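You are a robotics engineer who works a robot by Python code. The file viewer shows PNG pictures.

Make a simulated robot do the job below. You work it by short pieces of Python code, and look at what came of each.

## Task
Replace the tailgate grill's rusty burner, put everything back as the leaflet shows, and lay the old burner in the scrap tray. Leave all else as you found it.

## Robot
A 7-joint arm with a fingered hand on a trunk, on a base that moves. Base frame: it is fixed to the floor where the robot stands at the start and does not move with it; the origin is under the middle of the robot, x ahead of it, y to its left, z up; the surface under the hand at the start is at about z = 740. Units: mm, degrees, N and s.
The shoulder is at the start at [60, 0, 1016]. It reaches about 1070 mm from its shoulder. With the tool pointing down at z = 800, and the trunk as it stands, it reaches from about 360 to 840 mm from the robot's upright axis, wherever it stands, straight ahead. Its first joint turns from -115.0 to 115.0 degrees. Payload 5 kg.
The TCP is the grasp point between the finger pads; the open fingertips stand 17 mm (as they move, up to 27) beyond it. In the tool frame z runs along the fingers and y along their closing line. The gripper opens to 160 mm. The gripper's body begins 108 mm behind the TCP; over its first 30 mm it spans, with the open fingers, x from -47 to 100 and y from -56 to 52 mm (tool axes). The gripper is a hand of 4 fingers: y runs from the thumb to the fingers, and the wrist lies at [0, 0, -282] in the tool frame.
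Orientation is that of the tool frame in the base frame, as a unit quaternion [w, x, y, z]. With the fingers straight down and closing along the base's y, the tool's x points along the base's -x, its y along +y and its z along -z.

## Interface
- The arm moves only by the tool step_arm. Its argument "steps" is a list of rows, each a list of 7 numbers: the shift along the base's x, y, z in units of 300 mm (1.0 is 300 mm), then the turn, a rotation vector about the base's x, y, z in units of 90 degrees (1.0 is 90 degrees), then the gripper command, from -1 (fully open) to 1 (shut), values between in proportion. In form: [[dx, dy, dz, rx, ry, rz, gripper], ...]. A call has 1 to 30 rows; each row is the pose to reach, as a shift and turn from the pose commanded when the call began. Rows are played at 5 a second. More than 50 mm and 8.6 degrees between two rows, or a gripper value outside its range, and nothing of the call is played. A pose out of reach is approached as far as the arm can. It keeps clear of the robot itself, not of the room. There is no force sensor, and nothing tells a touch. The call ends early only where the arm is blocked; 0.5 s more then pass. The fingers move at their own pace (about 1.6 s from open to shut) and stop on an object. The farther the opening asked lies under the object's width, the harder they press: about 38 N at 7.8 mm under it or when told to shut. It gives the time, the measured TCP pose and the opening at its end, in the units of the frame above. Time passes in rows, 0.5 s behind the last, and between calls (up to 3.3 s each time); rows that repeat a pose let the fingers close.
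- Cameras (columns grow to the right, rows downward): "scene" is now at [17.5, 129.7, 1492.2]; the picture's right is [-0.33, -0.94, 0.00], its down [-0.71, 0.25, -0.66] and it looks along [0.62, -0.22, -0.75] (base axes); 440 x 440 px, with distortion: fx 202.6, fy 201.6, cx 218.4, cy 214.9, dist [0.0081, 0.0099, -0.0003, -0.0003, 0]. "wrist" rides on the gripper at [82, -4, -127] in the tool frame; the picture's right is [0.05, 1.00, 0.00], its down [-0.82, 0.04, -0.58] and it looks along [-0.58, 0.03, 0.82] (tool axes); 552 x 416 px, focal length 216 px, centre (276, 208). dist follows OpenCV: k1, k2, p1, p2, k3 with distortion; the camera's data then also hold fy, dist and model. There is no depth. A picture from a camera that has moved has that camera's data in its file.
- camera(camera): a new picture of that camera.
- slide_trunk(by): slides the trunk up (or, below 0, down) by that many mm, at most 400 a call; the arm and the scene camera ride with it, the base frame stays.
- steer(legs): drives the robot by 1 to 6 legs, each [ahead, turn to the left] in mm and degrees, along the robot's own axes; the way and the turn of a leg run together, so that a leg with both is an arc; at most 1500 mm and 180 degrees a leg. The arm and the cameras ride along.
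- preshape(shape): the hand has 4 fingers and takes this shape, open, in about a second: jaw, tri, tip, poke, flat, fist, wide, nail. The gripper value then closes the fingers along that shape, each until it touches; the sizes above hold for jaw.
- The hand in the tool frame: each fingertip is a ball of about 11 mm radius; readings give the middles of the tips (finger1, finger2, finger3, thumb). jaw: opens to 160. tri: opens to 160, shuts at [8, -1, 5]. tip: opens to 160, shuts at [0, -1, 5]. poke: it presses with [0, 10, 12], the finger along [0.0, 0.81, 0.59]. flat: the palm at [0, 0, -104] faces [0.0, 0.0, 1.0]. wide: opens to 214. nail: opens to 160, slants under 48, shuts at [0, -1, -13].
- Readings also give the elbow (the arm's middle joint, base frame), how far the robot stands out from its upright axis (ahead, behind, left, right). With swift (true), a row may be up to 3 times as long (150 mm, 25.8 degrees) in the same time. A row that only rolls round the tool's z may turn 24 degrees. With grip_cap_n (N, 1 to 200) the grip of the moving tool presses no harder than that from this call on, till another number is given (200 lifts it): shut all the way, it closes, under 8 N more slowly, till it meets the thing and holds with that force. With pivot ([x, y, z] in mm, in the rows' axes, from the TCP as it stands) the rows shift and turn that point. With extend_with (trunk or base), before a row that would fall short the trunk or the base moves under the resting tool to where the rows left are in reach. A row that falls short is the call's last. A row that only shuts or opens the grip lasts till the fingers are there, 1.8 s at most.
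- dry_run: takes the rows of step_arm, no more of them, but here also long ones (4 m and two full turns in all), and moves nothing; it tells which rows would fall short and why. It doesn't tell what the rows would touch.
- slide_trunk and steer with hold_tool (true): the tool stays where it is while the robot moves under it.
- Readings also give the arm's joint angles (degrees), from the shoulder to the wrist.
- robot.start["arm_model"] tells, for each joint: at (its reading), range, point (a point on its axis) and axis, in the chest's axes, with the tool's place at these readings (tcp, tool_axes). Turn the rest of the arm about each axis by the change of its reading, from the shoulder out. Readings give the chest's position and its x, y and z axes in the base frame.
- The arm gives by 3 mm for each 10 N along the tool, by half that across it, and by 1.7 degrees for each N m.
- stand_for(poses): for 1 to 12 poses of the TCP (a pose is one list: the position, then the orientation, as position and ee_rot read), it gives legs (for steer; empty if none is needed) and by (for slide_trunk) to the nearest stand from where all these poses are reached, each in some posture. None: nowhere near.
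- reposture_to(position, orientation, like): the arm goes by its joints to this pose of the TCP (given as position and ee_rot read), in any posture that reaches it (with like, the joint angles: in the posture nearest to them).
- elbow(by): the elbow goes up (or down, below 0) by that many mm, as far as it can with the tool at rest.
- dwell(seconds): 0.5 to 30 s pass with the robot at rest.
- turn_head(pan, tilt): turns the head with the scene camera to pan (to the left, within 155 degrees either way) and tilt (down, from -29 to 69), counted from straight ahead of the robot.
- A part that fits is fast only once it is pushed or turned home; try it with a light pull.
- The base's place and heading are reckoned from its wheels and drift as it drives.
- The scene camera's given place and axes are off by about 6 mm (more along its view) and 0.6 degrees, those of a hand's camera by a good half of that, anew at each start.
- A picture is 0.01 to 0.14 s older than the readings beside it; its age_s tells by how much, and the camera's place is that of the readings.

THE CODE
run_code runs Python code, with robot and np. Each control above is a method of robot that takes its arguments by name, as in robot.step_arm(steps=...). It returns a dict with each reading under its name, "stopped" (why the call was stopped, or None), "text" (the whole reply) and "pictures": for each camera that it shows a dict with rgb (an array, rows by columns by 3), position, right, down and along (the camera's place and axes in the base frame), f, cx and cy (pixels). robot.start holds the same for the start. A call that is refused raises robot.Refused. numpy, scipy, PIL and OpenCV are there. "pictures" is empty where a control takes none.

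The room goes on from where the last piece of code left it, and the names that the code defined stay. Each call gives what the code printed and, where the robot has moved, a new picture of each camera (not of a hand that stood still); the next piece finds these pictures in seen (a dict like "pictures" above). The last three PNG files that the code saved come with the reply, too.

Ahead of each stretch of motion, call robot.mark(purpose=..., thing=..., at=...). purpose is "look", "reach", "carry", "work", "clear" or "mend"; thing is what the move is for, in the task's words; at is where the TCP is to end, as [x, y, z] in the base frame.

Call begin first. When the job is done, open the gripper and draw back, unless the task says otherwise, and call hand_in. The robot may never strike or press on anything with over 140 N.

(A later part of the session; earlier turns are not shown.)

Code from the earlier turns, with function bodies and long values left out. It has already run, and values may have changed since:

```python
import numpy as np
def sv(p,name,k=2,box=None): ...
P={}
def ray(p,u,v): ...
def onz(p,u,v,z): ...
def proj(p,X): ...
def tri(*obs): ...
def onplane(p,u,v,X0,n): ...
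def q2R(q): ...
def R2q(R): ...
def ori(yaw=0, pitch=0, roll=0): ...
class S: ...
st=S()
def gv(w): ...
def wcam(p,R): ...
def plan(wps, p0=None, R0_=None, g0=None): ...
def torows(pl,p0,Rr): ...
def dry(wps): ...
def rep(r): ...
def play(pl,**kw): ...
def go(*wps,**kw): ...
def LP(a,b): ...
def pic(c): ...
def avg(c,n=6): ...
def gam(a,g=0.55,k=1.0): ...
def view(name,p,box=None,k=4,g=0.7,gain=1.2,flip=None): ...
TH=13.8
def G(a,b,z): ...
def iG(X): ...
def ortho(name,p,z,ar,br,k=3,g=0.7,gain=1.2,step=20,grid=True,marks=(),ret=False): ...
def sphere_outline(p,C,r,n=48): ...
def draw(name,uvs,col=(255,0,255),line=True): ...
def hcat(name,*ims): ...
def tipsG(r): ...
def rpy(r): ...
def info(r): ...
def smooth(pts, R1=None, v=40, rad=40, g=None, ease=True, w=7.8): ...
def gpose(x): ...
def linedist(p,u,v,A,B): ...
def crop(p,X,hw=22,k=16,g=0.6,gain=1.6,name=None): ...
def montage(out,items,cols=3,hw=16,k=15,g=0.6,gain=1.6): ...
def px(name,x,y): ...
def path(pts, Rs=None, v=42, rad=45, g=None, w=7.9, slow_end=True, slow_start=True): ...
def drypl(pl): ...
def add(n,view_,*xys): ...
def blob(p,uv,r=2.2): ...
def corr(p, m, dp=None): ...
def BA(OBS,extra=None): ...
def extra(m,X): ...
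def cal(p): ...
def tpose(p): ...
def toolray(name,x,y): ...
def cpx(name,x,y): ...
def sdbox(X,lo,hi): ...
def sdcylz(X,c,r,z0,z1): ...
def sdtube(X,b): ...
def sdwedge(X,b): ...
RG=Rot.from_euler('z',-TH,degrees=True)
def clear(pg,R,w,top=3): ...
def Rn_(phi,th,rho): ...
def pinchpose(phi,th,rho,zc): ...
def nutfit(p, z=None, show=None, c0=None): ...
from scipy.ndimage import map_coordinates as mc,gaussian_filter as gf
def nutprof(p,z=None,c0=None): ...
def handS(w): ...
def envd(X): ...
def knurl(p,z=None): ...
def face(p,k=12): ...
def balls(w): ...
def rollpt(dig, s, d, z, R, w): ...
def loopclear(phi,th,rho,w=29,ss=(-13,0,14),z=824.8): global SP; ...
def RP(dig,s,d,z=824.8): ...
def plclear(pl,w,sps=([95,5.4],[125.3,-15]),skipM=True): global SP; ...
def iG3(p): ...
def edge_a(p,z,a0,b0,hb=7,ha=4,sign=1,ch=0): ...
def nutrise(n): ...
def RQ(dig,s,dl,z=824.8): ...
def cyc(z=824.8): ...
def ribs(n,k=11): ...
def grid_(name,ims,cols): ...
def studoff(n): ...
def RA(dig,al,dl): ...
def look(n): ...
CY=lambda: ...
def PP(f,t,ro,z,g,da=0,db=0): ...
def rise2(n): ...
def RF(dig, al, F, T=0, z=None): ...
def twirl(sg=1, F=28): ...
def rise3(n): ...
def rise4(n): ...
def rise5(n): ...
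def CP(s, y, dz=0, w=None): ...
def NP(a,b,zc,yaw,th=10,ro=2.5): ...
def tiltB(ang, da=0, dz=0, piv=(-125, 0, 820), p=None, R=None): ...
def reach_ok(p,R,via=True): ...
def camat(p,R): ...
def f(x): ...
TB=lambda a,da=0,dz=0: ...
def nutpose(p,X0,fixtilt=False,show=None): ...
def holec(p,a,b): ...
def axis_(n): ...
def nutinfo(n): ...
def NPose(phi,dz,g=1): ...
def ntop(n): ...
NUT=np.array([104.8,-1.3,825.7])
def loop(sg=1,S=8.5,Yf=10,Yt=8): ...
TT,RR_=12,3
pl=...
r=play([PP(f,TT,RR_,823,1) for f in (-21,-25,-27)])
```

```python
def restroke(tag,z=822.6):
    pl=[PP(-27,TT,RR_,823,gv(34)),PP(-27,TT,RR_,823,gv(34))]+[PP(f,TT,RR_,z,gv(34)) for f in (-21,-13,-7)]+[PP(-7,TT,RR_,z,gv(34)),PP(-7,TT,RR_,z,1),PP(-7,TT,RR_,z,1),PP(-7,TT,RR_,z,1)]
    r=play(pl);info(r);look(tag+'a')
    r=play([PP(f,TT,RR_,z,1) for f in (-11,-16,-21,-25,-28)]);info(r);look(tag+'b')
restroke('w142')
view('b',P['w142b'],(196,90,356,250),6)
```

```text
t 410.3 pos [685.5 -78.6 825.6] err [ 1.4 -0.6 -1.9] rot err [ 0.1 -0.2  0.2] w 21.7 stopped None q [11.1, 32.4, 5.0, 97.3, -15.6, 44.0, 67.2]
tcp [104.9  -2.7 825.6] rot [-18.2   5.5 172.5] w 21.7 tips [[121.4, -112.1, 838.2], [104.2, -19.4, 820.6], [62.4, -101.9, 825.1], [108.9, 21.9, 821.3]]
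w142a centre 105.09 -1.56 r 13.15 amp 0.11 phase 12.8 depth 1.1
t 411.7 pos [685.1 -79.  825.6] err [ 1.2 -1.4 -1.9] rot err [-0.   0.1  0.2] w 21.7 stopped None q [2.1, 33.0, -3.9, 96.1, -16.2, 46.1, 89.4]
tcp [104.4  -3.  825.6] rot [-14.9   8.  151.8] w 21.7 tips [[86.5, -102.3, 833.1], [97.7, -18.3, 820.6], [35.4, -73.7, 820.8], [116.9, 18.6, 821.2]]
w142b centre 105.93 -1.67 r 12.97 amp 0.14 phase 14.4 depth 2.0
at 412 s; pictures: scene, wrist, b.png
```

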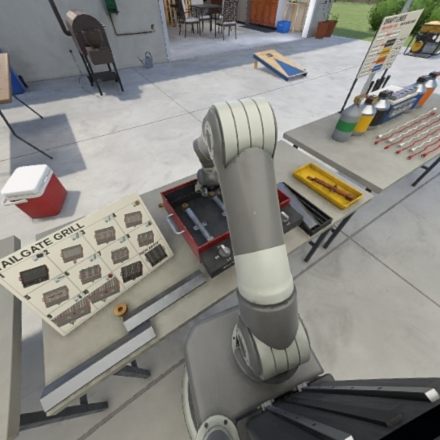

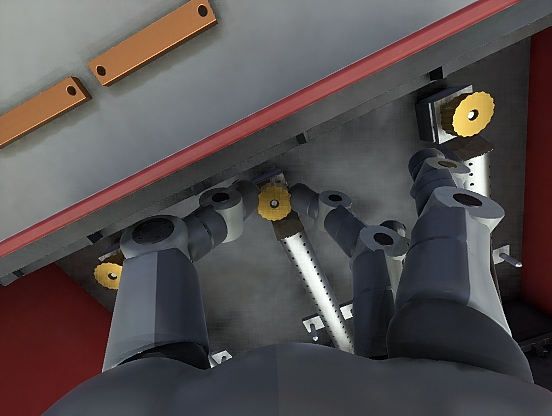

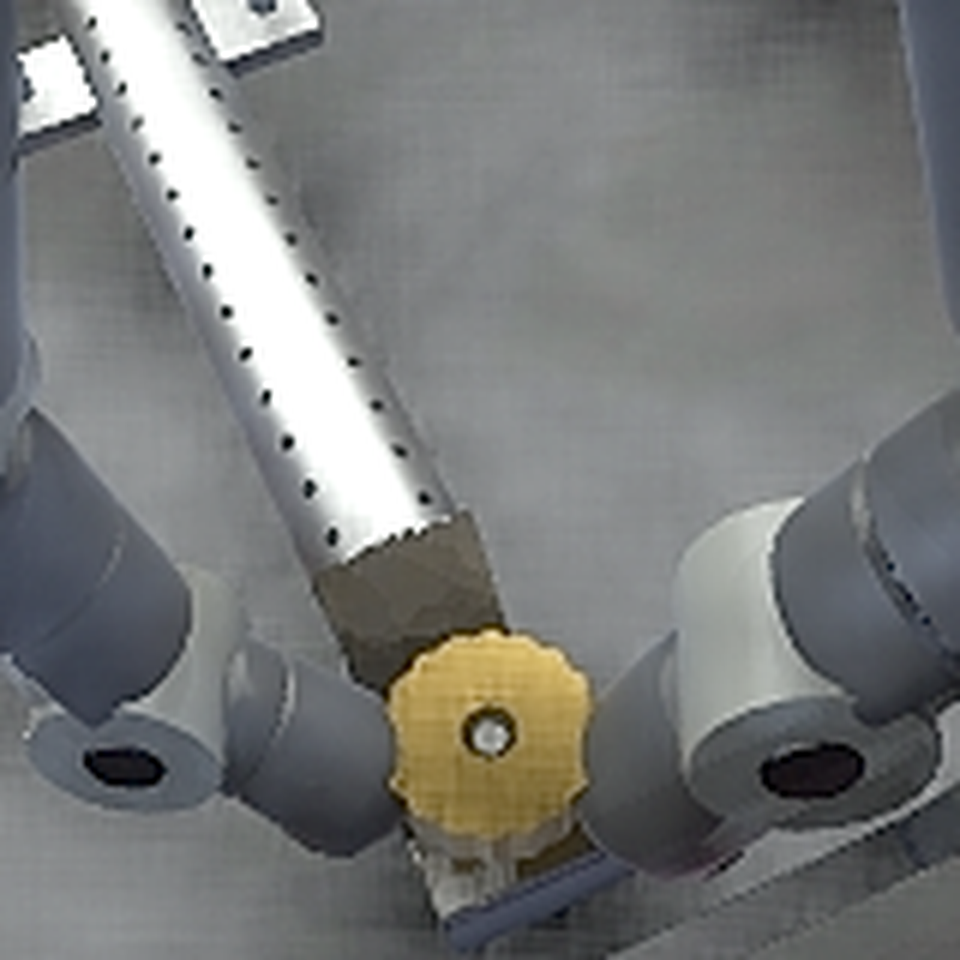

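```python
def restroke(tag,z=822.8,f0=-28):
    pl=[PP(f0,TT,RR_,z,gv(32)),PP(f0,TT,RR_,z,gv(32))]+[PP(f,TT,RR_,z,gv(32)) for f in (-21,-13,-7)]+[PP(-7,TT,RR_,z,1),PP(-7,TT,RR_,z,1),PP(-7,TT,RR_,z,1)]
    r=play(pl);info(r);look(tag+'a')
    r=play([PP(f,TT,RR_,z,1) for f in (-12,-17)]);info(r);look(tag+'b')
    r=play([PP(f,TT,RR_,z,1) for f in (-23,-28)]);info(r);look(tag+'c')
restroke('w143')
view('b',P['w143c'],(196,90,356,250),6)
```

```text
t 415.6 pos [684.6 -78.9 827.7] err [ 0.5 -0.9 -0. ] rot err [-0. -0.  0.] w 20.9 stopped None q [10.2, 32.3, 4.0, 97.2, -15.0, 44.4, 66.8]
tcp [103.9  -2.8 827.7] rot [-17.9   5.7 172.4] w 20.9 tips [[120.3, -110.0, 840.1], [103.2, -19.7, 824.3], [62.7, -100.9, 824.6], [106.9, 19.2, 823.2]]
w143a centre 104.12 -1.76 r 13.08 amp 0.10 phase 15.9 depth 1.9
t 416.5 pos [684.5 -78.9 827.6] err [ 0.5 -1.1 -0.1] rot err [-0.   0.1  0.3] w 21.0 stopped None q [6.0, 32.5, -0.1, 96.8, -15.2, 44.9, 77.3]
tcp [103.8  -2.7 827.6] rot [-16.3   6.8 162.8] w 21.0 tips [[104.3, -104.7, 835.7], [100.3, -19.3, 824.2], [50.3, -84.9, 822.3], [110.5, 18.4, 823.1]]
w143b centre 104.93 -1.46 r 13.08 amp 0.13 phase 8.5 depth 1.2
t 417.3 pos [684.2 -78.9 827.6] err [ 0.3 -1.3 -0.1] rot err [0.1 0.2 0.4] w 21.0 stopped None q [1.4, 32.9, -4.7, 96.2, -15.4, 46.2, 88.8]
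tcp [103.6  -2.7 827.6] rot [-14.7   7.8 151.9] w 21.0 tips [[85.6, -102.0, 834.9], [96.9, -18.3, 824.1], [35.3, -73.1, 822.3], [114.1, 16.9, 823.1]]
w143c centre 105.64 -2.11 r 12.99 amp 0.11 phase 17.6 depth 1.4
at 417 s; pictures: scene, wrist, b.png
```

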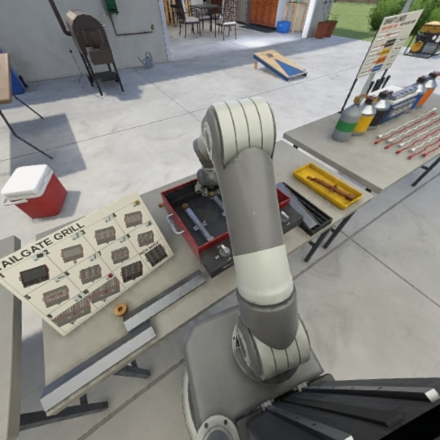

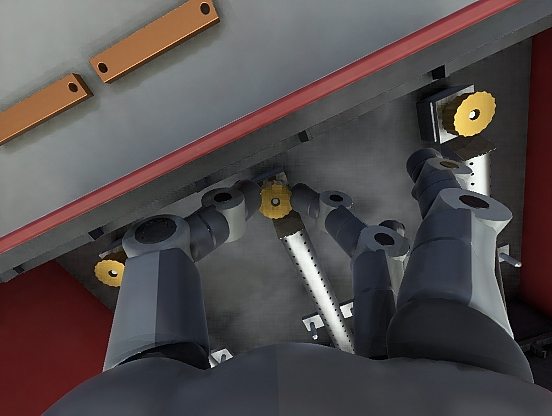

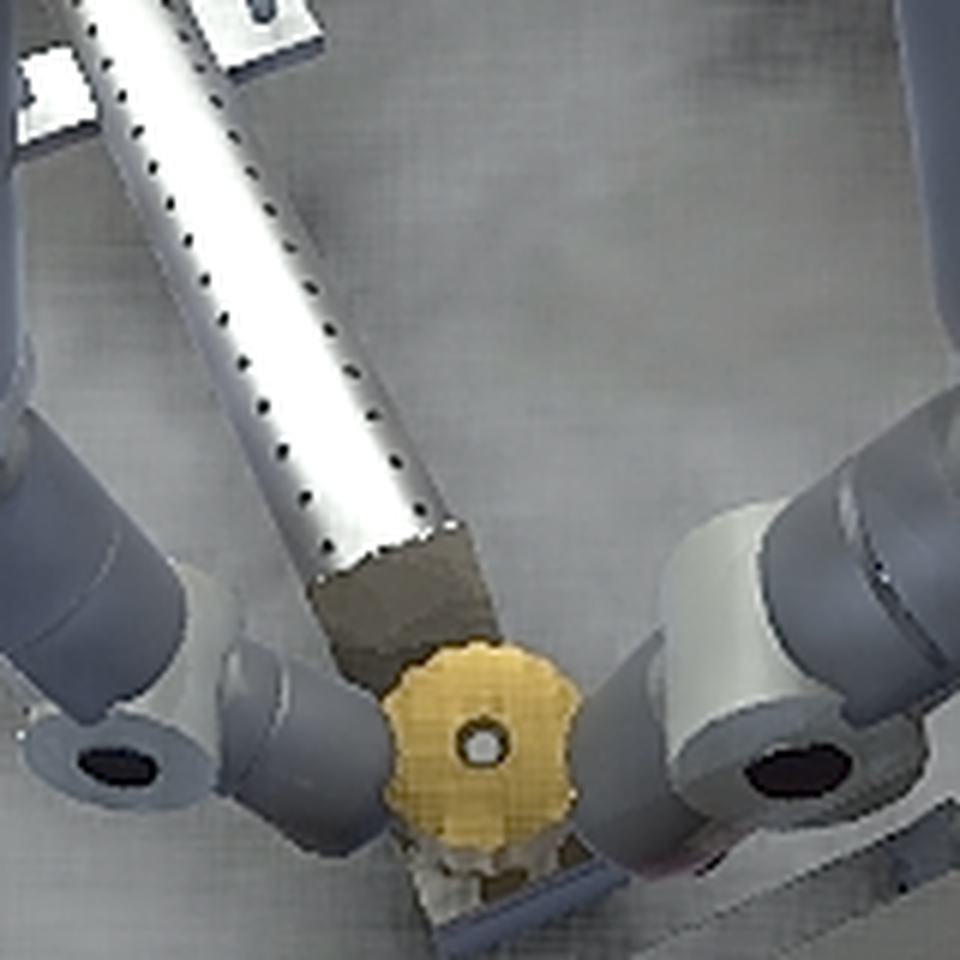

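```python
ZC=823.5
pl=[PP(-28,TT,RR_,823,gv(28)),PP(-28,TT,RR_,823,gv(28)),PP(-21,11,2.7,823.2,gv(28)),CP(0,1,w=28),CP(0,10)]
r=play(pl+loop(-1)*2);info(r);look('w144')
r=play(loop(-1));info(r);look('w145')
r=play(loop(-1));info(r);look('w146')
view('b',P['w146'],(196,90,356,250),6)
```

```text
t 422.4 pos [686.5 -70.6 829.7] err [ 2.1 -2.7  1.2] rot err [-0.3 -0.2 -0.1] w 22.8 stopped None q [6.0, 33.4, 0.7, 94.7, -16.2, 48.3, 75.4]
tcp [107.8   4.8 829.7] rot [-14.2   5.9 164.5] w 22.8 tips [[101.8, -120.1, 854.2], [101.7, -22.0, 823.3], [44.9, -105.0, 843.3], [114.9, 26.6, 824.8]]
w144 centre 105.44 -0.51 r 13.19 amp 0.11 phase 19.5 depth 1.8
t 424.5 pos [686.3 -70.2 829.4] err [ 1.9 -2.3  0.9] rot err [-0.3 -0.2 -0.1] w 24.5 stopped None q [5.7, 33.4, 0.2, 94.7, -15.7, 48.2, 75.0]
tcp [107.7   5.3 829.4] rot [-14.2   5.9 164.5] w 24.5 tips [[101.7, -119.6, 853.9], [102.1, -20.8, 823.0], [44.8, -104.6, 843.0], [114.6, 28.2, 825.0]]
w145 centre 104.21 -1.72 r 13.08 amp 0.11 phase 19.2 depth 1.6
t 426.6 pos [684.2 -69.5 828.8] err [-0.2 -1.6  0.3] rot err [-0.2 -0.2 -0.1] w 24.5 stopped None q [6.6, 33.0, 1.5, 95.2, -16.7, 48.2, 75.8]
tcp [105.8   6.5 828.8] rot [-14.2   5.7 164.5] w 24.5 tips [[99.8, -118.5, 853.0], [100.4, -20.0, 823.4], [43.0, -103.4, 842.2], [111.6, 28.6, 823.7]]
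w146 centre 104.66 -0.49 r 13.06 amp 0.13 phase 18.9 depth 1.7
at 427 s; pictures: scene, wrist, b.png
```

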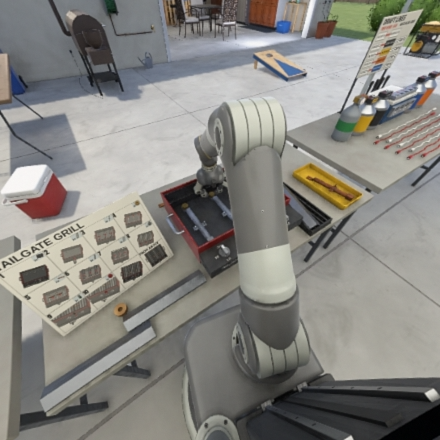

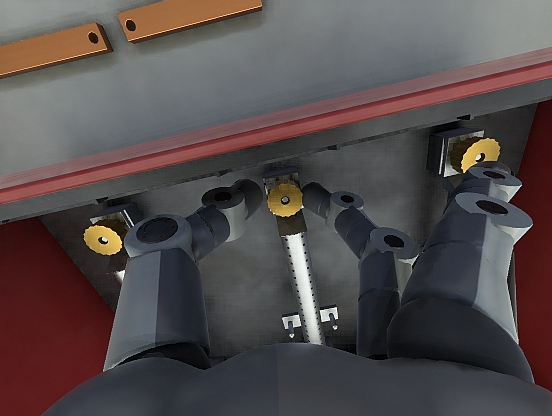

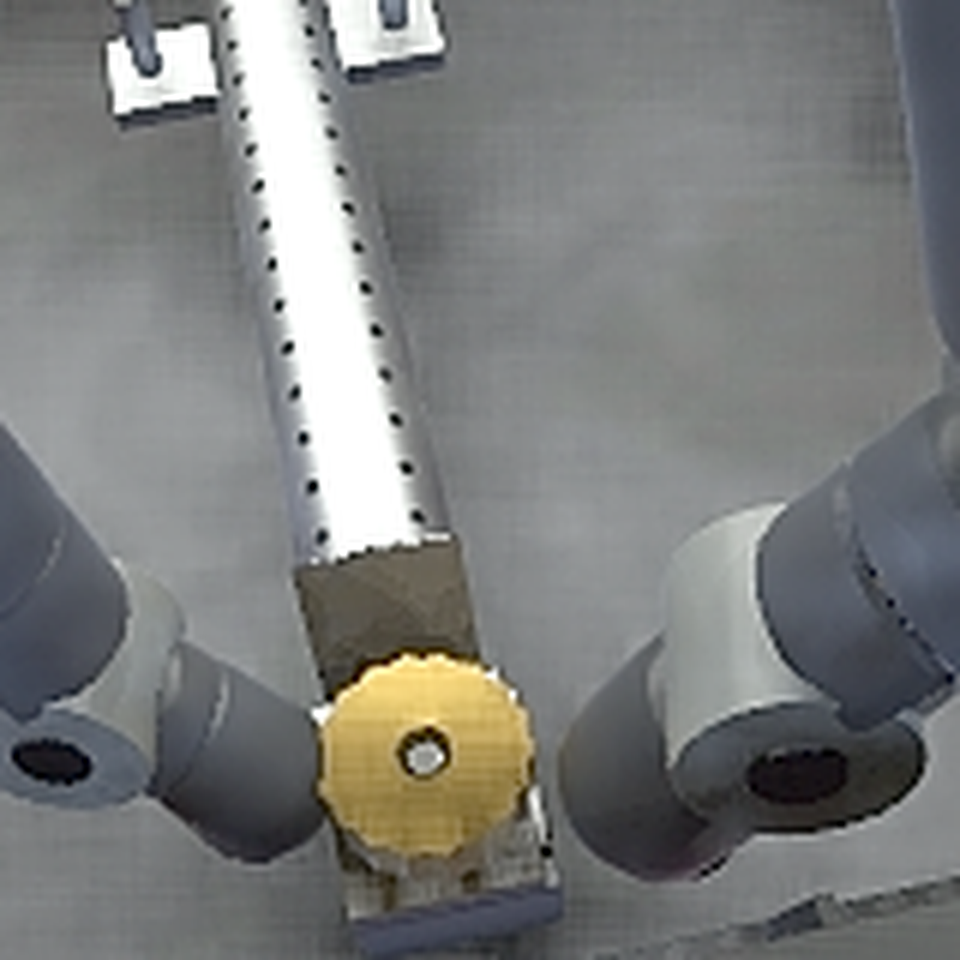

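```python
TT,RR_=14,4
def turn2(tag,z=822.6):
    look(tag+'a')
    r=play([PP(f,TT,RR_,z,1) for f in (-12,-17)]);info(r);look(tag+'b')
    r=play([PP(f,TT,RR_,z,1) for f in (-23,-29)]);info(r);look(tag+'c')
def regrip(z=822.6,f0=-29):
    pl=[PP(f0,TT,RR_,z,gv(32)),PP(f0,TT,RR_,z,gv(32))]+[PP(f,TT,RR_,z,gv(32)) for f in (-22,-14,-7)]+[PP(-7,TT,RR_,z,1),PP(-7,TT,RR_,z,1),PP(-7,TT,RR_,z,1)]
    r=play(pl);info(r)
pl=[PP(-11,12,3,823,gv(29),0.5,2),PP(-7,TT,RR_,822.6,gv(29)),PP(-7,TT,RR_,822.6,1),PP(-7,TT,RR_,822.6,1),PP(-7,TT,RR_,822.6,1)]
r=play(pl);info(r);turn2('w147')
```

```text
t 429.1 pos [684.6 -78.4 826.8] err [ 0.6 -0.4 -0.7] rot err [-0.1  0.1 -0.1] w 23.2 stopped None q [10.1, 31.3, 4.1, 99.4, -15.3, 40.5, 69.1]
tcp [104.1  -2.3 826.8] rot [-20.6   7.4 172. ] w 23.2 tips [[120.2, -110.6, 842.0], [103.5, -19.9, 823.9], [62.1, -104.6, 826.8], [107.1, 21.0, 822.8]]
w147a centre 105.54 -1.52 r 13.10 amp 0.09 phase 19.8 depth 2.5
t 430.1 pos [683.9 -77.5 826.8] err [ 0.1  0.3 -0.7] rot err [0.  0.1 0. ] w 22.6 stopped None q [5.1, 31.4, -0.7, 99.2, -15.7, 41.0, 80.3]
tcp [103.6  -1.2 826.8] rot [-18.9   8.6 162.3] w 22.6 tips [[103.0, -106.5, 839.4], [100.0, -18.5, 823.9], [46.1, -90.4, 826.4], [110.9, 21.6, 823.2]]
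w147b centre 105.16 -1.19 r 13.21 amp 0.06 phase 19.3 depth 1.7
t 430.9 pos [683.9 -77.2 826.6] err [ 0.1  0.3 -0.9] rot err [0.1 0.  0.4] w 22.6 stopped None q [-0.4, 32.2, -6.0, 98.2, -16.4, 42.9, 92.8]
tcp [103.7  -1.  826.6] rot [-17.1   9.8 150.8] w 22.6 tips [[82.9, -101.8, 836.0], [96.7, -17.1, 823.7], [32.2, -73.8, 822.0], [114.9, 18.7, 823.0]]
w147c centre 104.00 -1.87 r 12.94 amp 0.09 phase 12.5 depth 1.9
at 431 s; pictures: scene, wrist
```

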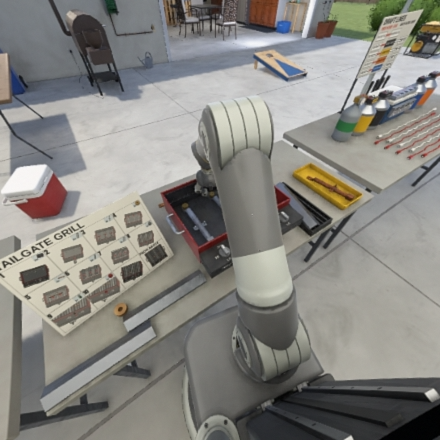

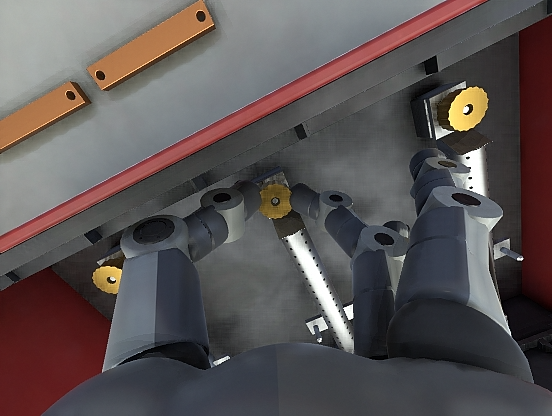

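```python
regrip();turn2('w148')
```

```text
t 434.8 pos [685.9 -78.8 826. ] err [ 1.9 -0.8 -1.5] rot err [ 0.  -0.3  0.1] w 21.1 stopped None q [9.8, 31.4, 3.6, 99.3, -14.1, 40.2, 68.0]
tcp [105.2  -3.  826. ] rot [-21.2   7.3 172.2] w 21.1 tips [[122.2, -107.4, 838.5], [104.7, -19.7, 821.6], [64.9, -101.7, 822.7], [109.8, 21.0, 820.7]]
w148a centre 105.51 -1.28 r 13.10 amp 0.08 phase 13.5 depth 1.7
t 435.7 pos [688.3 -79.8 827. ] err [ 4.5 -2.  -0.5] rot err [-0.2 -0.2  0.3] w 20.8 stopped None q [4.5, 31.7, -1.5, 98.9, -14.9, 40.7, 79.5]
tcp [107.3  -4.5 827. ] rot [-19.4   8.9 162.5] w 20.8 tips [[108.8, -103.9, 837.5], [104.0, -20.9, 822.7], [53.5, -87.7, 821.8], [115.5, 18.1, 822.3]]
w148b centre 105.42 -1.17 r 12.86 amp 0.06 phase 10.7 depth 2.4
t 436.5 pos [685.8 -79.  827.8] err [ 2.  -1.5  0.3] rot err [-0.2 -0.3  0.5] w 20.9 stopped None q [0.1, 32.3, -5.6, 98.1, -16.7, 42.4, 93.1]
tcp [105.1  -3.2 827.8] rot [-17.6  10.2 150.8] w 20.9 tips [[86.2, -100.7, 838.2], [98.4, -18.5, 823.5], [35.2, -72.6, 822.6], [117.7, 17.3, 823.1]]
w148c centre 104.12 -1.72 r 13.12 amp 0.10 phase 4.1 depth 2.0
at 436 s; pictures: scene, wrist
```

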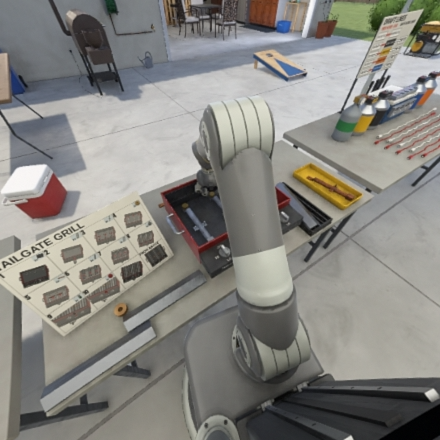

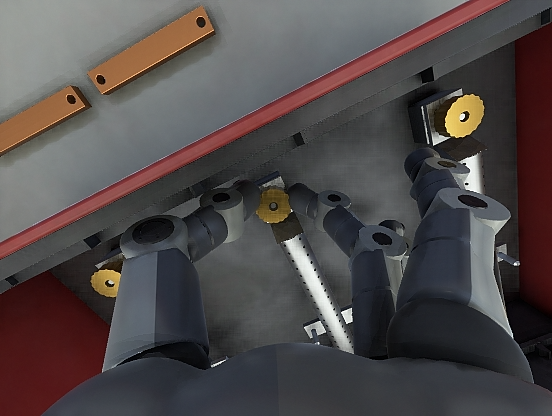

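```python
def knurl2(n,half=42):
    p=P[n];tp,tR=tpose(p);e=(RG*tR).as_matrix();phi=np.arctan2(e[1,0],e[0,0])
    k=10;z=NUT[2];c0=NUT
    o=ortho(None,cal(p),z,(c0[0]-22,c0[0]+22),(c0[1]-22,c0[1]+22),k=k,g=1,gain=1,ret=True).astype(float)
    Y=gf(o[...,0]-o[...,2]*0.9+o[...,1]*0.0,1.0)
    Y=gf(o[...,1],1.0)
    res,ang,c=nutprof(p)
    d=np.abs(((ang-phi+np.pi/2)%np.pi)-np.pi/2);m=d<np.radians(half)
    cy,cx=(c0[0]+22-c[0])*k-.5,(c0[1]+22-c[1])*k-.5
    rr=np.arange(122,142,1.)
    pr=mc(Y,[cy-np.outer(np.cos(ang),rr),cx-np.outer(np.sin(ang),rr)],order=1).mean(1)
    out=[]
    for side in (0,np.pi):
        dd=((ang-phi-side+np.pi)%(2*np.pi))-np.pi;mm=np.abs(dd)<np.radians(half)
        A=np.stack([np.ones(mm.sum()),dd[mm],dd[mm]**2,dd[mm]**3,np.cos(18*ang[mm]),np.sin(18*ang[mm])],1)
        x=np.linalg.lstsq(A,pr[mm],rcond=None)[0];out.append(x[4]+1j*x[5])
    return n,[round(float(np.degrees(np.angle(f))/18%20),1) for f in out],round(float(np.degrees(np.angle(out[0]/abs(out[0])+out[1]/abs(out[1])))/18%20),1),'phi %.1f'%np.degrees(phi)
for n in ['w57','w58','w59','w60','w61','w62','w63','w64','w65','w137','w138','w139','w140','w141','w142a','w142b','w143a','w143b','w143c','w144','w145','w146','w147a','w147b','w147c','w148a','w148b','w148c']: print(knurl2(n))
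```

```text
('w57', [9.3, 8.7], 9.0, 'phi -26.2')
('w58', [9.2, 10.7], 9.9, 'phi -26.2')
('w59', [9.5, 9.5], 9.5, 'phi -26.1')
('w60', [11.8, 12.4], 12.1, 'phi -2.0')
('w61', [11.9, 12.4], 12.1, 'phi -1.7')
('w62', [9.9, 13.8], 11.8, 'phi -7.0')
('w63', [4.3, 4.6], 4.5, 'phi -8.3')
('w64', [8.9, 9.7], 9.3, 'phi -8.5')
('w65', [11.8, 11.0], 11.4, 'phi -8.4')
('w137', [8.8, 8.4], 8.6, 'phi -14.3')
('w138', [1.5, 3.2], 2.3, 'phi -14.3')
('w139', [2.9, 4.7], 3.8, 'phi -6.2')
('w140', [18.9, 18.2], 18.6, 'phi -16.0')
('w141', [13.1, 14.1], 13.6, 'phi -26.1')
('w142a', [13.9, 12.8], 13.4, 'phi -6.2')
('w142b', [14.2, 14.5], 14.4, 'phi -27.0')
('w143a', [15.7, 15.7], 15.7, 'phi -6.3')
('w143b', [8.4, 9.1], 8.7, 'phi -16.0')
('w143c', [17.2, 17.4], 17.3, 'phi -27.0')
('w144', [18.9, 20.0], 19.4, 'phi -14.6')
('w145', [18.0, 19.4], 18.7, 'phi -14.6')
('w146', [19.3, 19.2], 19.2, 'phi -14.7')
('w147a', [19.9, 18.5], 19.2, 'phi -6.0')
('w147b', [16.6, 17.0], 16.8, 'phi -16.0')
('w147c', [12.0, 13.6], 12.8, 'phi -27.6')
('w148a', [14.4, 13.7], 14.0, 'phi -5.8')
('w148b', [12.7, 9.8], 11.3, 'phi -15.8')
('w148c', [4.0, 3.7], 3.8, 'phi -27.5')
at 436 s; pictures: none, as the robot has not moved
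```

```python
def stroke(tag,z=822.3,f0=-29):
    pl=[PP(f0,TT,RR_,z,gv(33)),PP(f0,TT,RR_,z,gv(33))]+[PP(f,TT,RR_,z,gv(33)) for f in (-22,-14,-6.5)]+[PP(-6.5,TT,RR_,z,1)]*3+[PP(f,TT,RR_,z,1) for f in (-10,-15,-20,-25,-29)]
    r=play(pl);info(r);P[tag]=avg('wrist',6);print(knurl2(tag))
stroke('w149')
```

```text
t 441.5 pos [687.7 -79.7 826.7] err [ 3.9 -2.2 -0.5] rot err [-0.4 -0.3  0.2] w 20.2 stopped None q [-1.0, 32.4, -6.7, 97.8, -16.2, 42.6, 92.8]
tcp [106.8  -4.3 826.7] rot [-17.5  10.5 150.6] w 20.2 tips [[86.9, -102.2, 837.6], [99.9, -19.2, 822.2], [36.3, -74.7, 822.5], [117.5, 14.7, 823.1]]
('w149', [19.9, 20.0], 19.9, 'phi -27.7')
at 442 s; pictures: scene, wrist
```

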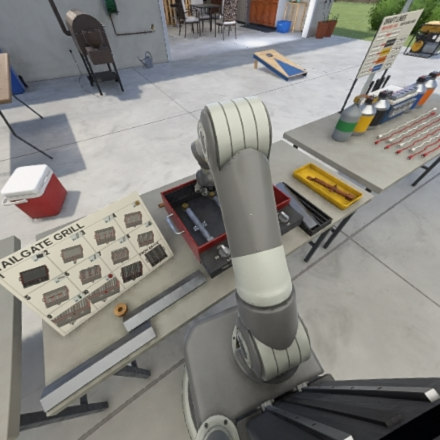

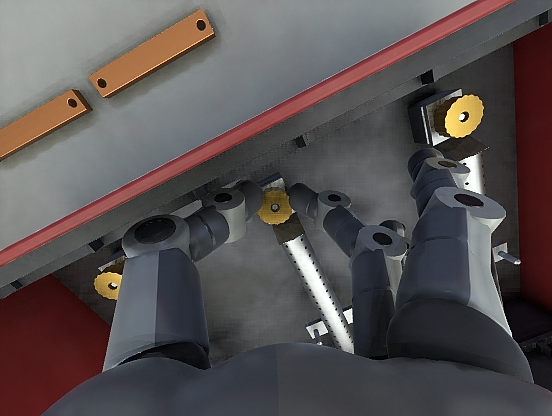

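```python
TT,RR_=14,4
stroke('w150',z=822.5)
view('b',P['w150'],(196,120,356,280),6)
```

```text
t 446.4 pos [684.1 -77.7 826. ] err [ 0.3 -0.2 -1.4] rot err [0.  0.  0.2] w 19.9 stopped None q [0.1, 32.2, -5.3, 98.0, -17.0, 43.0, 93.3]
tcp [103.7  -1.5 826. ] rot [-17.1  10.  150.7] w 19.9 tips [[85.0, -97.7, 836.0], [96.5, -17.7, 822.3], [33.3, -71.9, 821.5], [115.6, 19.3, 820.9]]
('w150', [2.2, 3.6], 2.9, 'phi -27.8')
at 446 s; pictures: scene, wrist, b.png
```

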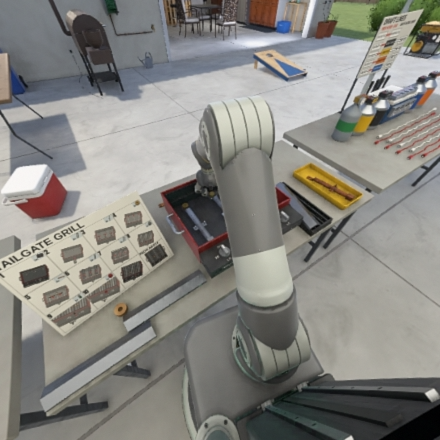

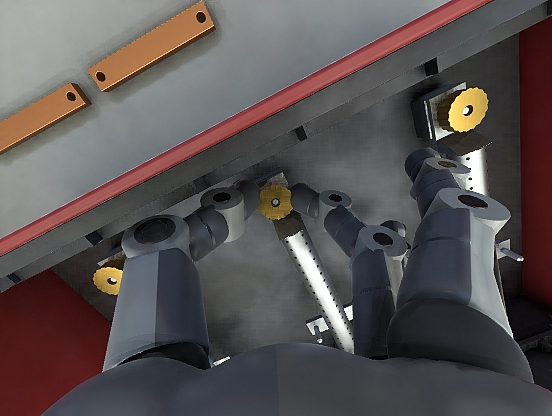

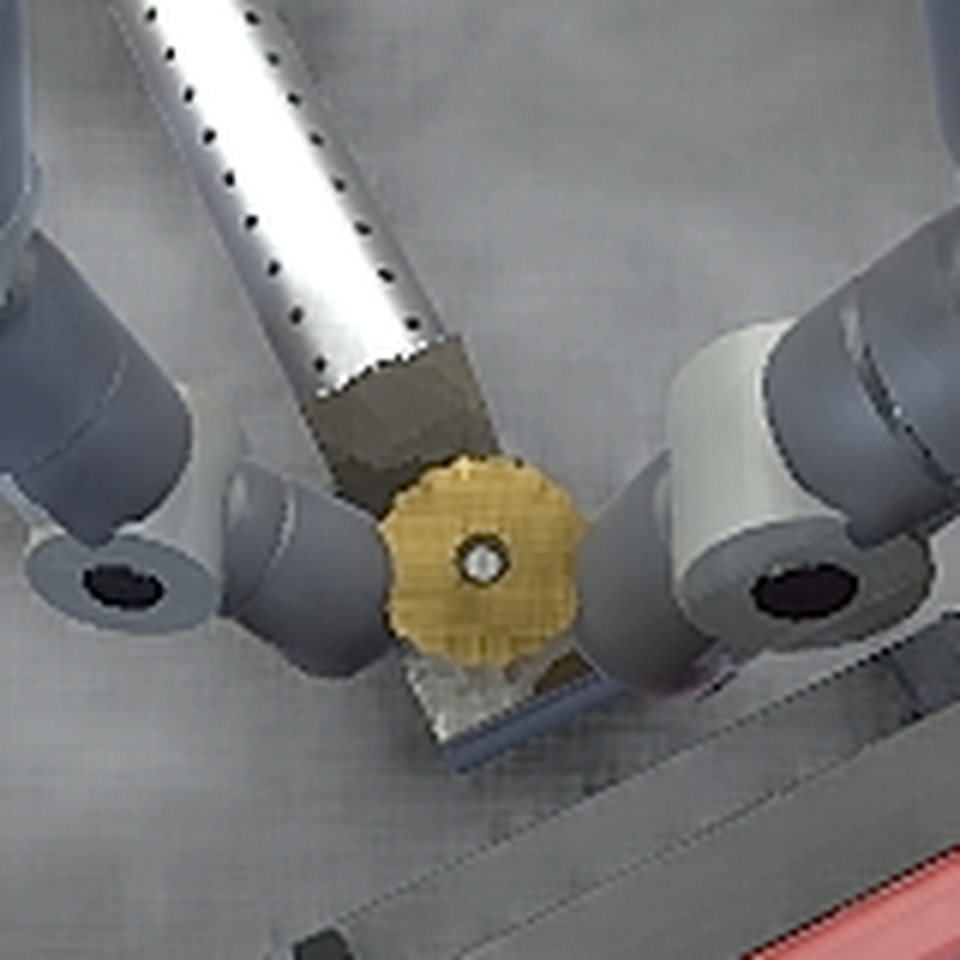

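```python
def stroke2(tag,z=822.5,f0=-29):
    pl=[PP(f0,TT,RR_,z,gv(33)),PP(f0,TT,RR_,z,gv(33))]+[PP(f,TT,RR_,z,gv(33)) for f in (-22,-14,-6.5)]+[PP(-6.5,TT,RR_,z,1)]*3+[PP(f,TT,RR_,z,1) for f in (-10,-14,-18)]
    r=play(pl);info(r);P[tag+'a']=avg('wrist',6);print(knurl2(tag+'a'))
    r=play([PP(f,TT,RR_,z,1) for f in (-22,-26,-29)]);info(r);P[tag+'b']=avg('wrist',6);print(knurl2(tag+'b'))
stroke2('w151')
```

```text
t 451.1 pos [685.4 -77.8 827.3] err [ 1.6 -0.1 -0.1] rot err [0.2 0.1 0.6] w 20.3 stopped None q [5.0, 31.5, -0.9, 99.0, -15.4, 41.2, 80.3]
tcp [105.   -1.9 827.3] rot [-18.9   8.4 161.9] w 20.3 tips [[105.4, -101.4, 837.0], [101.0, -19.2, 823.6], [47.2, -92.1, 824.1], [112.9, 19.6, 823.2]]
('w151a', [0.8, 0.1], 0.4, 'phi -16.4')
t 452.0 pos [684.1 -77.6 827.3] err [ 0.3 -0.1 -0.1] rot err [ 0.2 -0.1  0.8] w 20.4 stopped None q [-0.1, 32.1, -5.9, 98.2, -16.0, 42.7, 91.9]
tcp [103.8  -1.4 827.3] rot [-17.3   9.7 151.2] w 20.4 tips [[86.1, -98.9, 835.1], [96.7, -17.7, 823.6], [32.4, -75.0, 822.1], [115.6, 18.2, 823.2]]
('w151b', [13.3, 14.0], 13.6, 'phi -27.1')
at 452 s; pictures: scene, wrist
```

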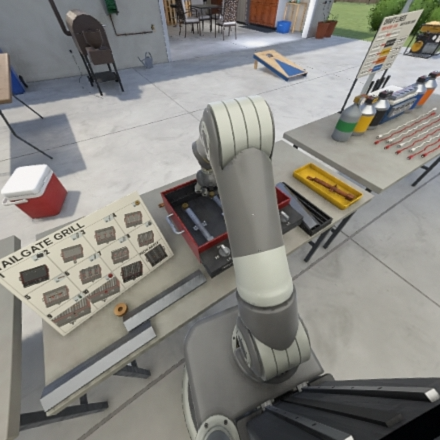

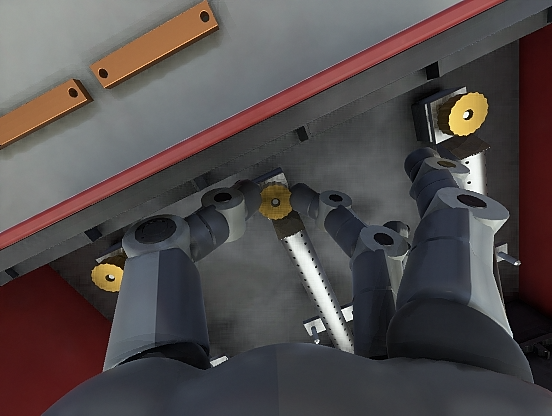

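```python
def PPv(f,z,g):
    u=np.clip((-f-14)/20,0,1);return PP(f,14+5*u,4+1.2*u,z+0.8*u,g)
for fe in (-32,-34,-36):
    print(fe,plclear([PPv(f,822.6,1) for f in (-6,-15,-25,fe)],21.5)[:6])
    print('  open',plclear([PPv(f,822.6,1) for f in (-6,-15,-25,fe)],33)[:6])
```

```text
-32 [(-2.4, 'plateM', 't0', 3, 95), (-1.2, 'postM', 't0', 3, 95), (0.7, 'wedgeM', 'f0', 3, 95), (3.1, 'lowl', 's+30_0', 0, 95), (4.4, 'lowl', 't1', 3, 95), (4.7, 'tubeM', 'f0', 3, 95)]
  open [(1.3, 'plateM', 't0', 3, 95), (1.8, 'postM', 't0', 3, 95), (2.3, 'lowl', 't1', 3, 95), (3.1, 'lowl', 's+30_0', 0, 95), (3.1, 'wedgeM', 'f0', 3, 95), (4.3, 'tab30', 't1', 3, 95)]
-34 [(-2.7, 'plateM', 't0', 3, 95), (-1.5, 'postM', 't0', 3, 95), (0.1, 'wedgeM', 'f0', 3, 95), (3.1, 'lowl', 's+30_0', 0, 95), (3.2, 'lowl', 't1', 3, 95), (3.9, 'tubeM', 'f0', 3, 95)]
  open [(0.9, 'plateM', 't0', 3, 95), (1.0, 'lowl', 't1', 3, 95), (1.4, 'postM', 't0', 3, 95), (2.3, 'wedgeM', 'f0', 3, 95), (3.1, 'lowl', 's+30_0', 0, 95), (3.1, 'tab30', 't1', 3, 95)]
-36 [(-3.0, 'plateM', 't0', 3, 95), (-1.7, 'postM', 't0', 3, 95), (-0.5, 'wedgeM', 'f0', 3, 95), (1.8, 'lowl', 't1', 3, 95), (2.5, 'tab30', 't1', 3, 95), (3.1, 'lowl', 's+30_0', 0, 95)]
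  open [(-0.5, 'lowl', 't1', 3, 95), (0.4, 'plateM', 't0', 3, 95), (1.0, 'postM', 't0', 3, 95), (1.6, 'wedgeM', 'f0', 3, 95), (1.7, 'tab30', 't1', 3, 95), (2.0, 'upl', 't2', 3, 95)]
at 452 s; pictures: none, as the robot has not moved
```

```python
stroke2('w152')
```

```text
t 456.7 pos [684.4 -77.5 827.3] err [ 0.6  0.2 -0.1] rot err [ 0.2 -0.1  0.2] w 19.5 stopped None q [4.0, 31.4, -2.0, 99.2, -14.5, 41.0, 80.3]
tcp [104.1  -1.4 827.3] rot [-19.    8.4 161.4] w 19.5 tips [[103.7, -100.4, 836.8], [98.9, -18.9, 822.6], [48.9, -82.9, 821.8], [112.2, 20.1, 823.2]]
('w152a', [14.1, 13.7], 13.9, 'phi -16.8')
t 457.6 pos [684.3 -77.2 827.2] err [ 0.5  0.3 -0.2] rot err [0.1 0.2 0.6] w 19.4 stopped None q [0.2, 32.2, -5.3, 98.1, -16.6, 42.9, 92.6]
tcp [104.1  -1.1 827.2] rot [-17.    9.8 151. ] w 19.4 tips [[85.3, -98.8, 836.3], [95.7, -17.3, 822.6], [34.8, -71.1, 822.0], [115.5, 17.7, 822.9]]
('w152b', [11.4, 12.5], 12.0, 'phi -27.3')
at 458 s; pictures: scene, wrist
```

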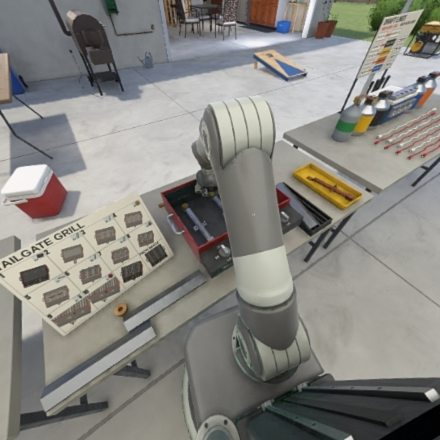

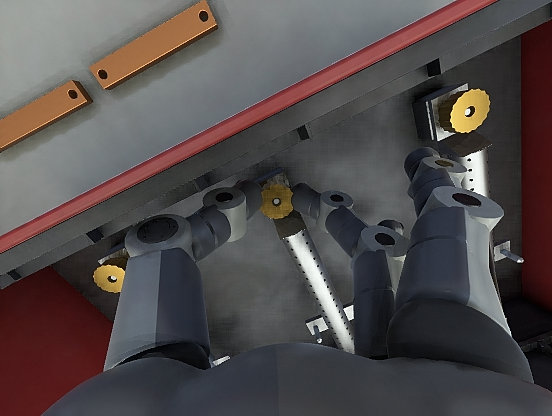

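```python
stroke2('w153')
```

```text
t 462.6 pos [684.4 -78.5 827.5] err [ 0.6 -0.8  0.1] rot err [ 0.1 -0.2  0.3] w 21.6 stopped None q [4.6, 31.3, -1.3, 99.3, -15.1, 40.8, 80.6]
tcp [103.8  -2.3 827.5] rot [-19.2   8.6 161.5] w 21.6 tips [[103.5, -101.5, 837.1], [100.0, -19.0, 823.2], [48.8, -84.0, 822.1], [111.3, 19.4, 822.8]]
('w153a', [11.8, 13.5], 12.7, 'phi -16.8')
t 463.5 pos [684.1 -78.3 827.9] err [ 0.3 -0.8  0.5] rot err [0.1 0.3 0.6] w 21.2 stopped None q [-0.4, 32.1, -6.3, 98.2, -15.8, 42.9, 92.0]
tcp [103.6  -2.1 827.9] rot [-16.8   9.8 151.1] w 21.2 tips [[85.0, -99.5, 837.3], [96.7, -17.7, 823.6], [34.3, -72.1, 822.8], [114.9, 17.9, 823.2]]
('w153b', [11.1, 13.0], 12.1, 'phi -27.5')
at 463 s; pictures: scene, wrist
```

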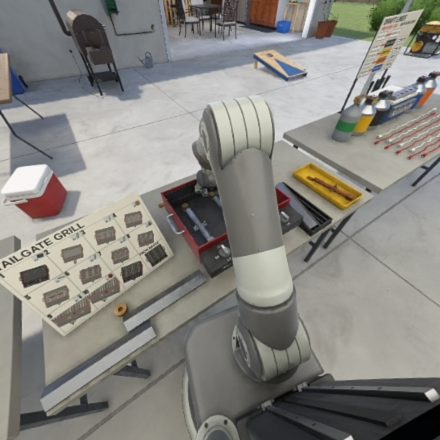

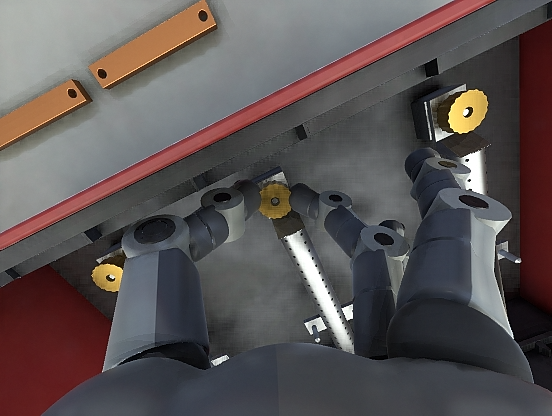

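```python
p0=iG3(st.p)
out=[(st.p,st.R,gv(33))]*2
pl=path([G(p0[0]-6,p0[1],860),G(112,2,935)],Rs=[Rn_(-22,12,3),Rn_(-5,0,0)],g=gv(33),rad=25)
print(len(pl),plclear(out+pl,33))
for p,R,g in pl: print(iG3(p).round(1))
```

```text
7 [(1.9, 'plateM', 't0', 0, 95), (2.3, 'postM', 't0', 0, 95), (2.9, 'lowl', 't1', 0, 95), (3.8, 'wedgeM', 'f0', 0, 95), (4.7, 'tab30', 't1', 0, 95), (5.1, 'upl', 't2', 0, 95), (7.1, 'tubeM', 'f0', 0, 95)]
[101.5  -1.2 838. ]
[ 99.   -1.  861.2]
[101.9  -0.2 882.8]
[106.6   0.8 907.1]
[109.6   1.5 922.9]
[111.3   1.8 931.4]
[112.   2. 935.]
at 463 s; pictures: none, as the robot has not moved
```

```python
robot.mark(purpose='clear',thing='thumb nut',at=G(112,2,935).tolist())
r=play(out+pl);info(r);P['w154']=avg('wrist',6)
print(knurl2('w154'))
r=robot.preshape(shape='jaw');st.g=-1;info(r)
P['w155']=avg('wrist',6)
view('a',P['w155'],None,2)
hcat('b',ortho(None,cal(P['w155']),749.6,(200,300),(-40,250),k=4))
```

```text
t 467.1 pos [692.1 -73.1 935.2] err [ 0.8 -0.8  0.2] rot err [ 0.2  0.  -0.1] w 33.0 stopped None q [8.1, 34.7, 2.3, 75.0, -25.3, 83.4, 51.4]
tcp [112.6   1.1 935.2] rot [ -0.   -0.3 174.9] w 33.0 tips [[131.5, -124.9, 949.6], [110.9, -25.5, 929.4], [72.1, -118.2, 947.9], [114.8, 30.1, 931.6]]
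('w154', [12.1, 12.1], 12.1, 'phi -5.0')
tcp [112.5   1.1 935.4] rot [ -0.   -0.3 174.9] w 160.0 tips [[134.2, -93.9, 929.4], [105.2, -87.7, 927.9], [74.7, -87.9, 928.2], [120.4, 91.8, 930.2]]
at 468 s; pictures: scene, wrist, a.png, b.png
```

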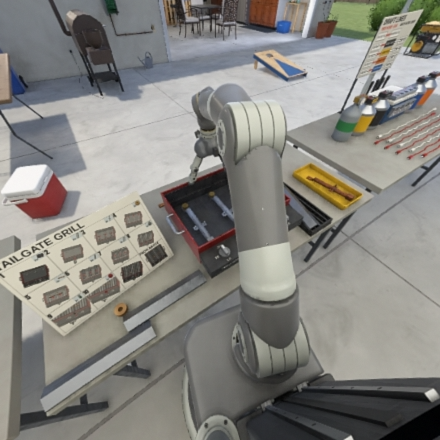

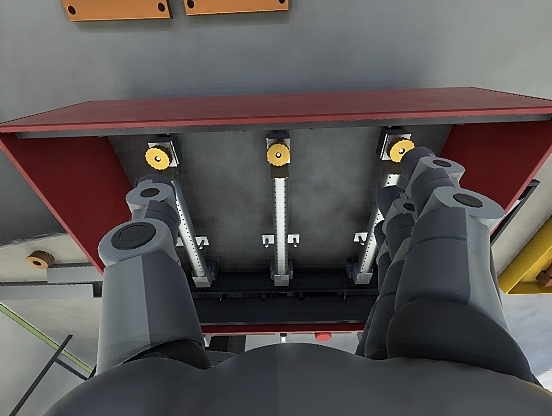

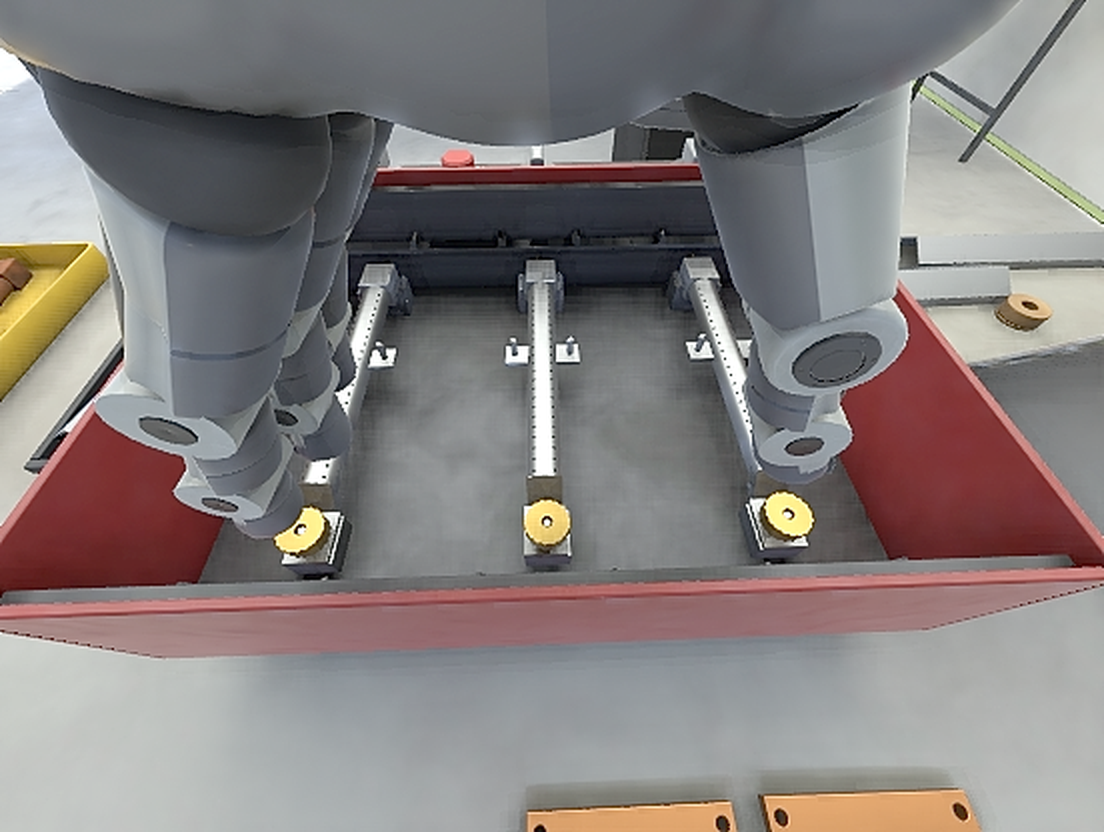

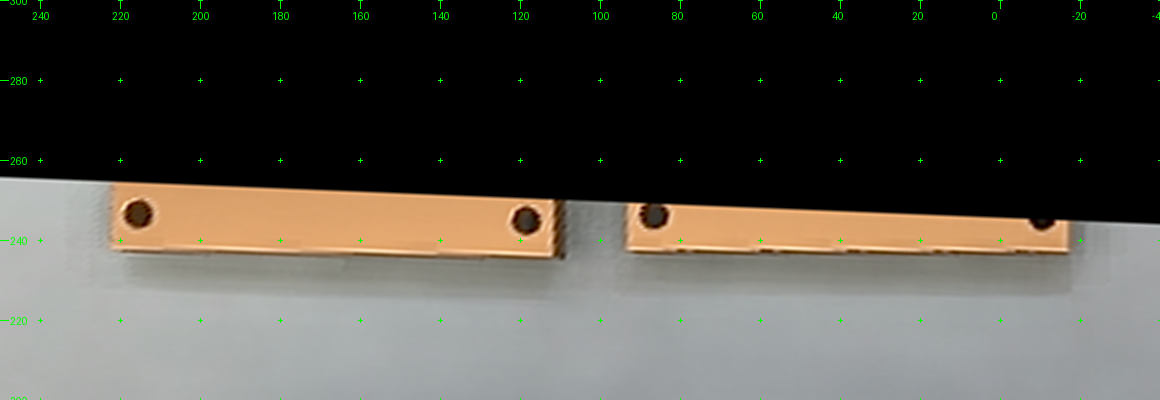

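```python
RC=ori(TH-90)
pl=path([G(225,32,935),G(247,38,880),G(247,38,790)],Rs=[ori(TH-98),RC,RC],g=gv(38),rad=40)
print(len(pl),drypl(pl))
for p,R,g in pl: print(iG3(p).round(0),end=' ')
robot.mark(purpose='reach',thing='right crossover',at=G(247,38,757.5).tolist())
r=play(pl);info(r);P['w156']=avg('wrist',6)
view('a',P['w156'],None,2)
hcat('b',ortho(None,cal(P['w156']),749.6,(215,280),(-30,110),k=7,step=10))
```

```text
18 every row is in reach
[115.   3. 935.] [122.   5. 935.] [132.   7. 935.] [142.  10. 935.] [152.  13. 935.] [162.  15. 935.] [171.  18. 935.] [181.  20. 935.] [191.  23. 935.] [201.  26. 935.] [208.  28. 934.] [215.  29. 931.] [233.  34. 914.] [245.  37. 876.] [247.  38. 836.] [247.  38. 810.] [247.  38. 796.] [247.  38. 790.] t 472.1 pos [813.9  -3.6 791.6] err [0.1 1.6 1.6] rot err [0.1 0.1 0. ] w 37.9 stopped None q [6.8, 65.4, 17.8, 42.3, -42.5, 88.2, -34.1]
tcp [247.5  39.5 791.6] rot [  0.    0.1 -90. ] w 37.9 tips [[277.2, 69.8, 785.3], [276.5, 39.4, 785.6], [277.6, 8.8, 785.3], [216.4, 40.0, 787.8]]
at 472 s; pictures: scene, wrist, a.png, b.png
```

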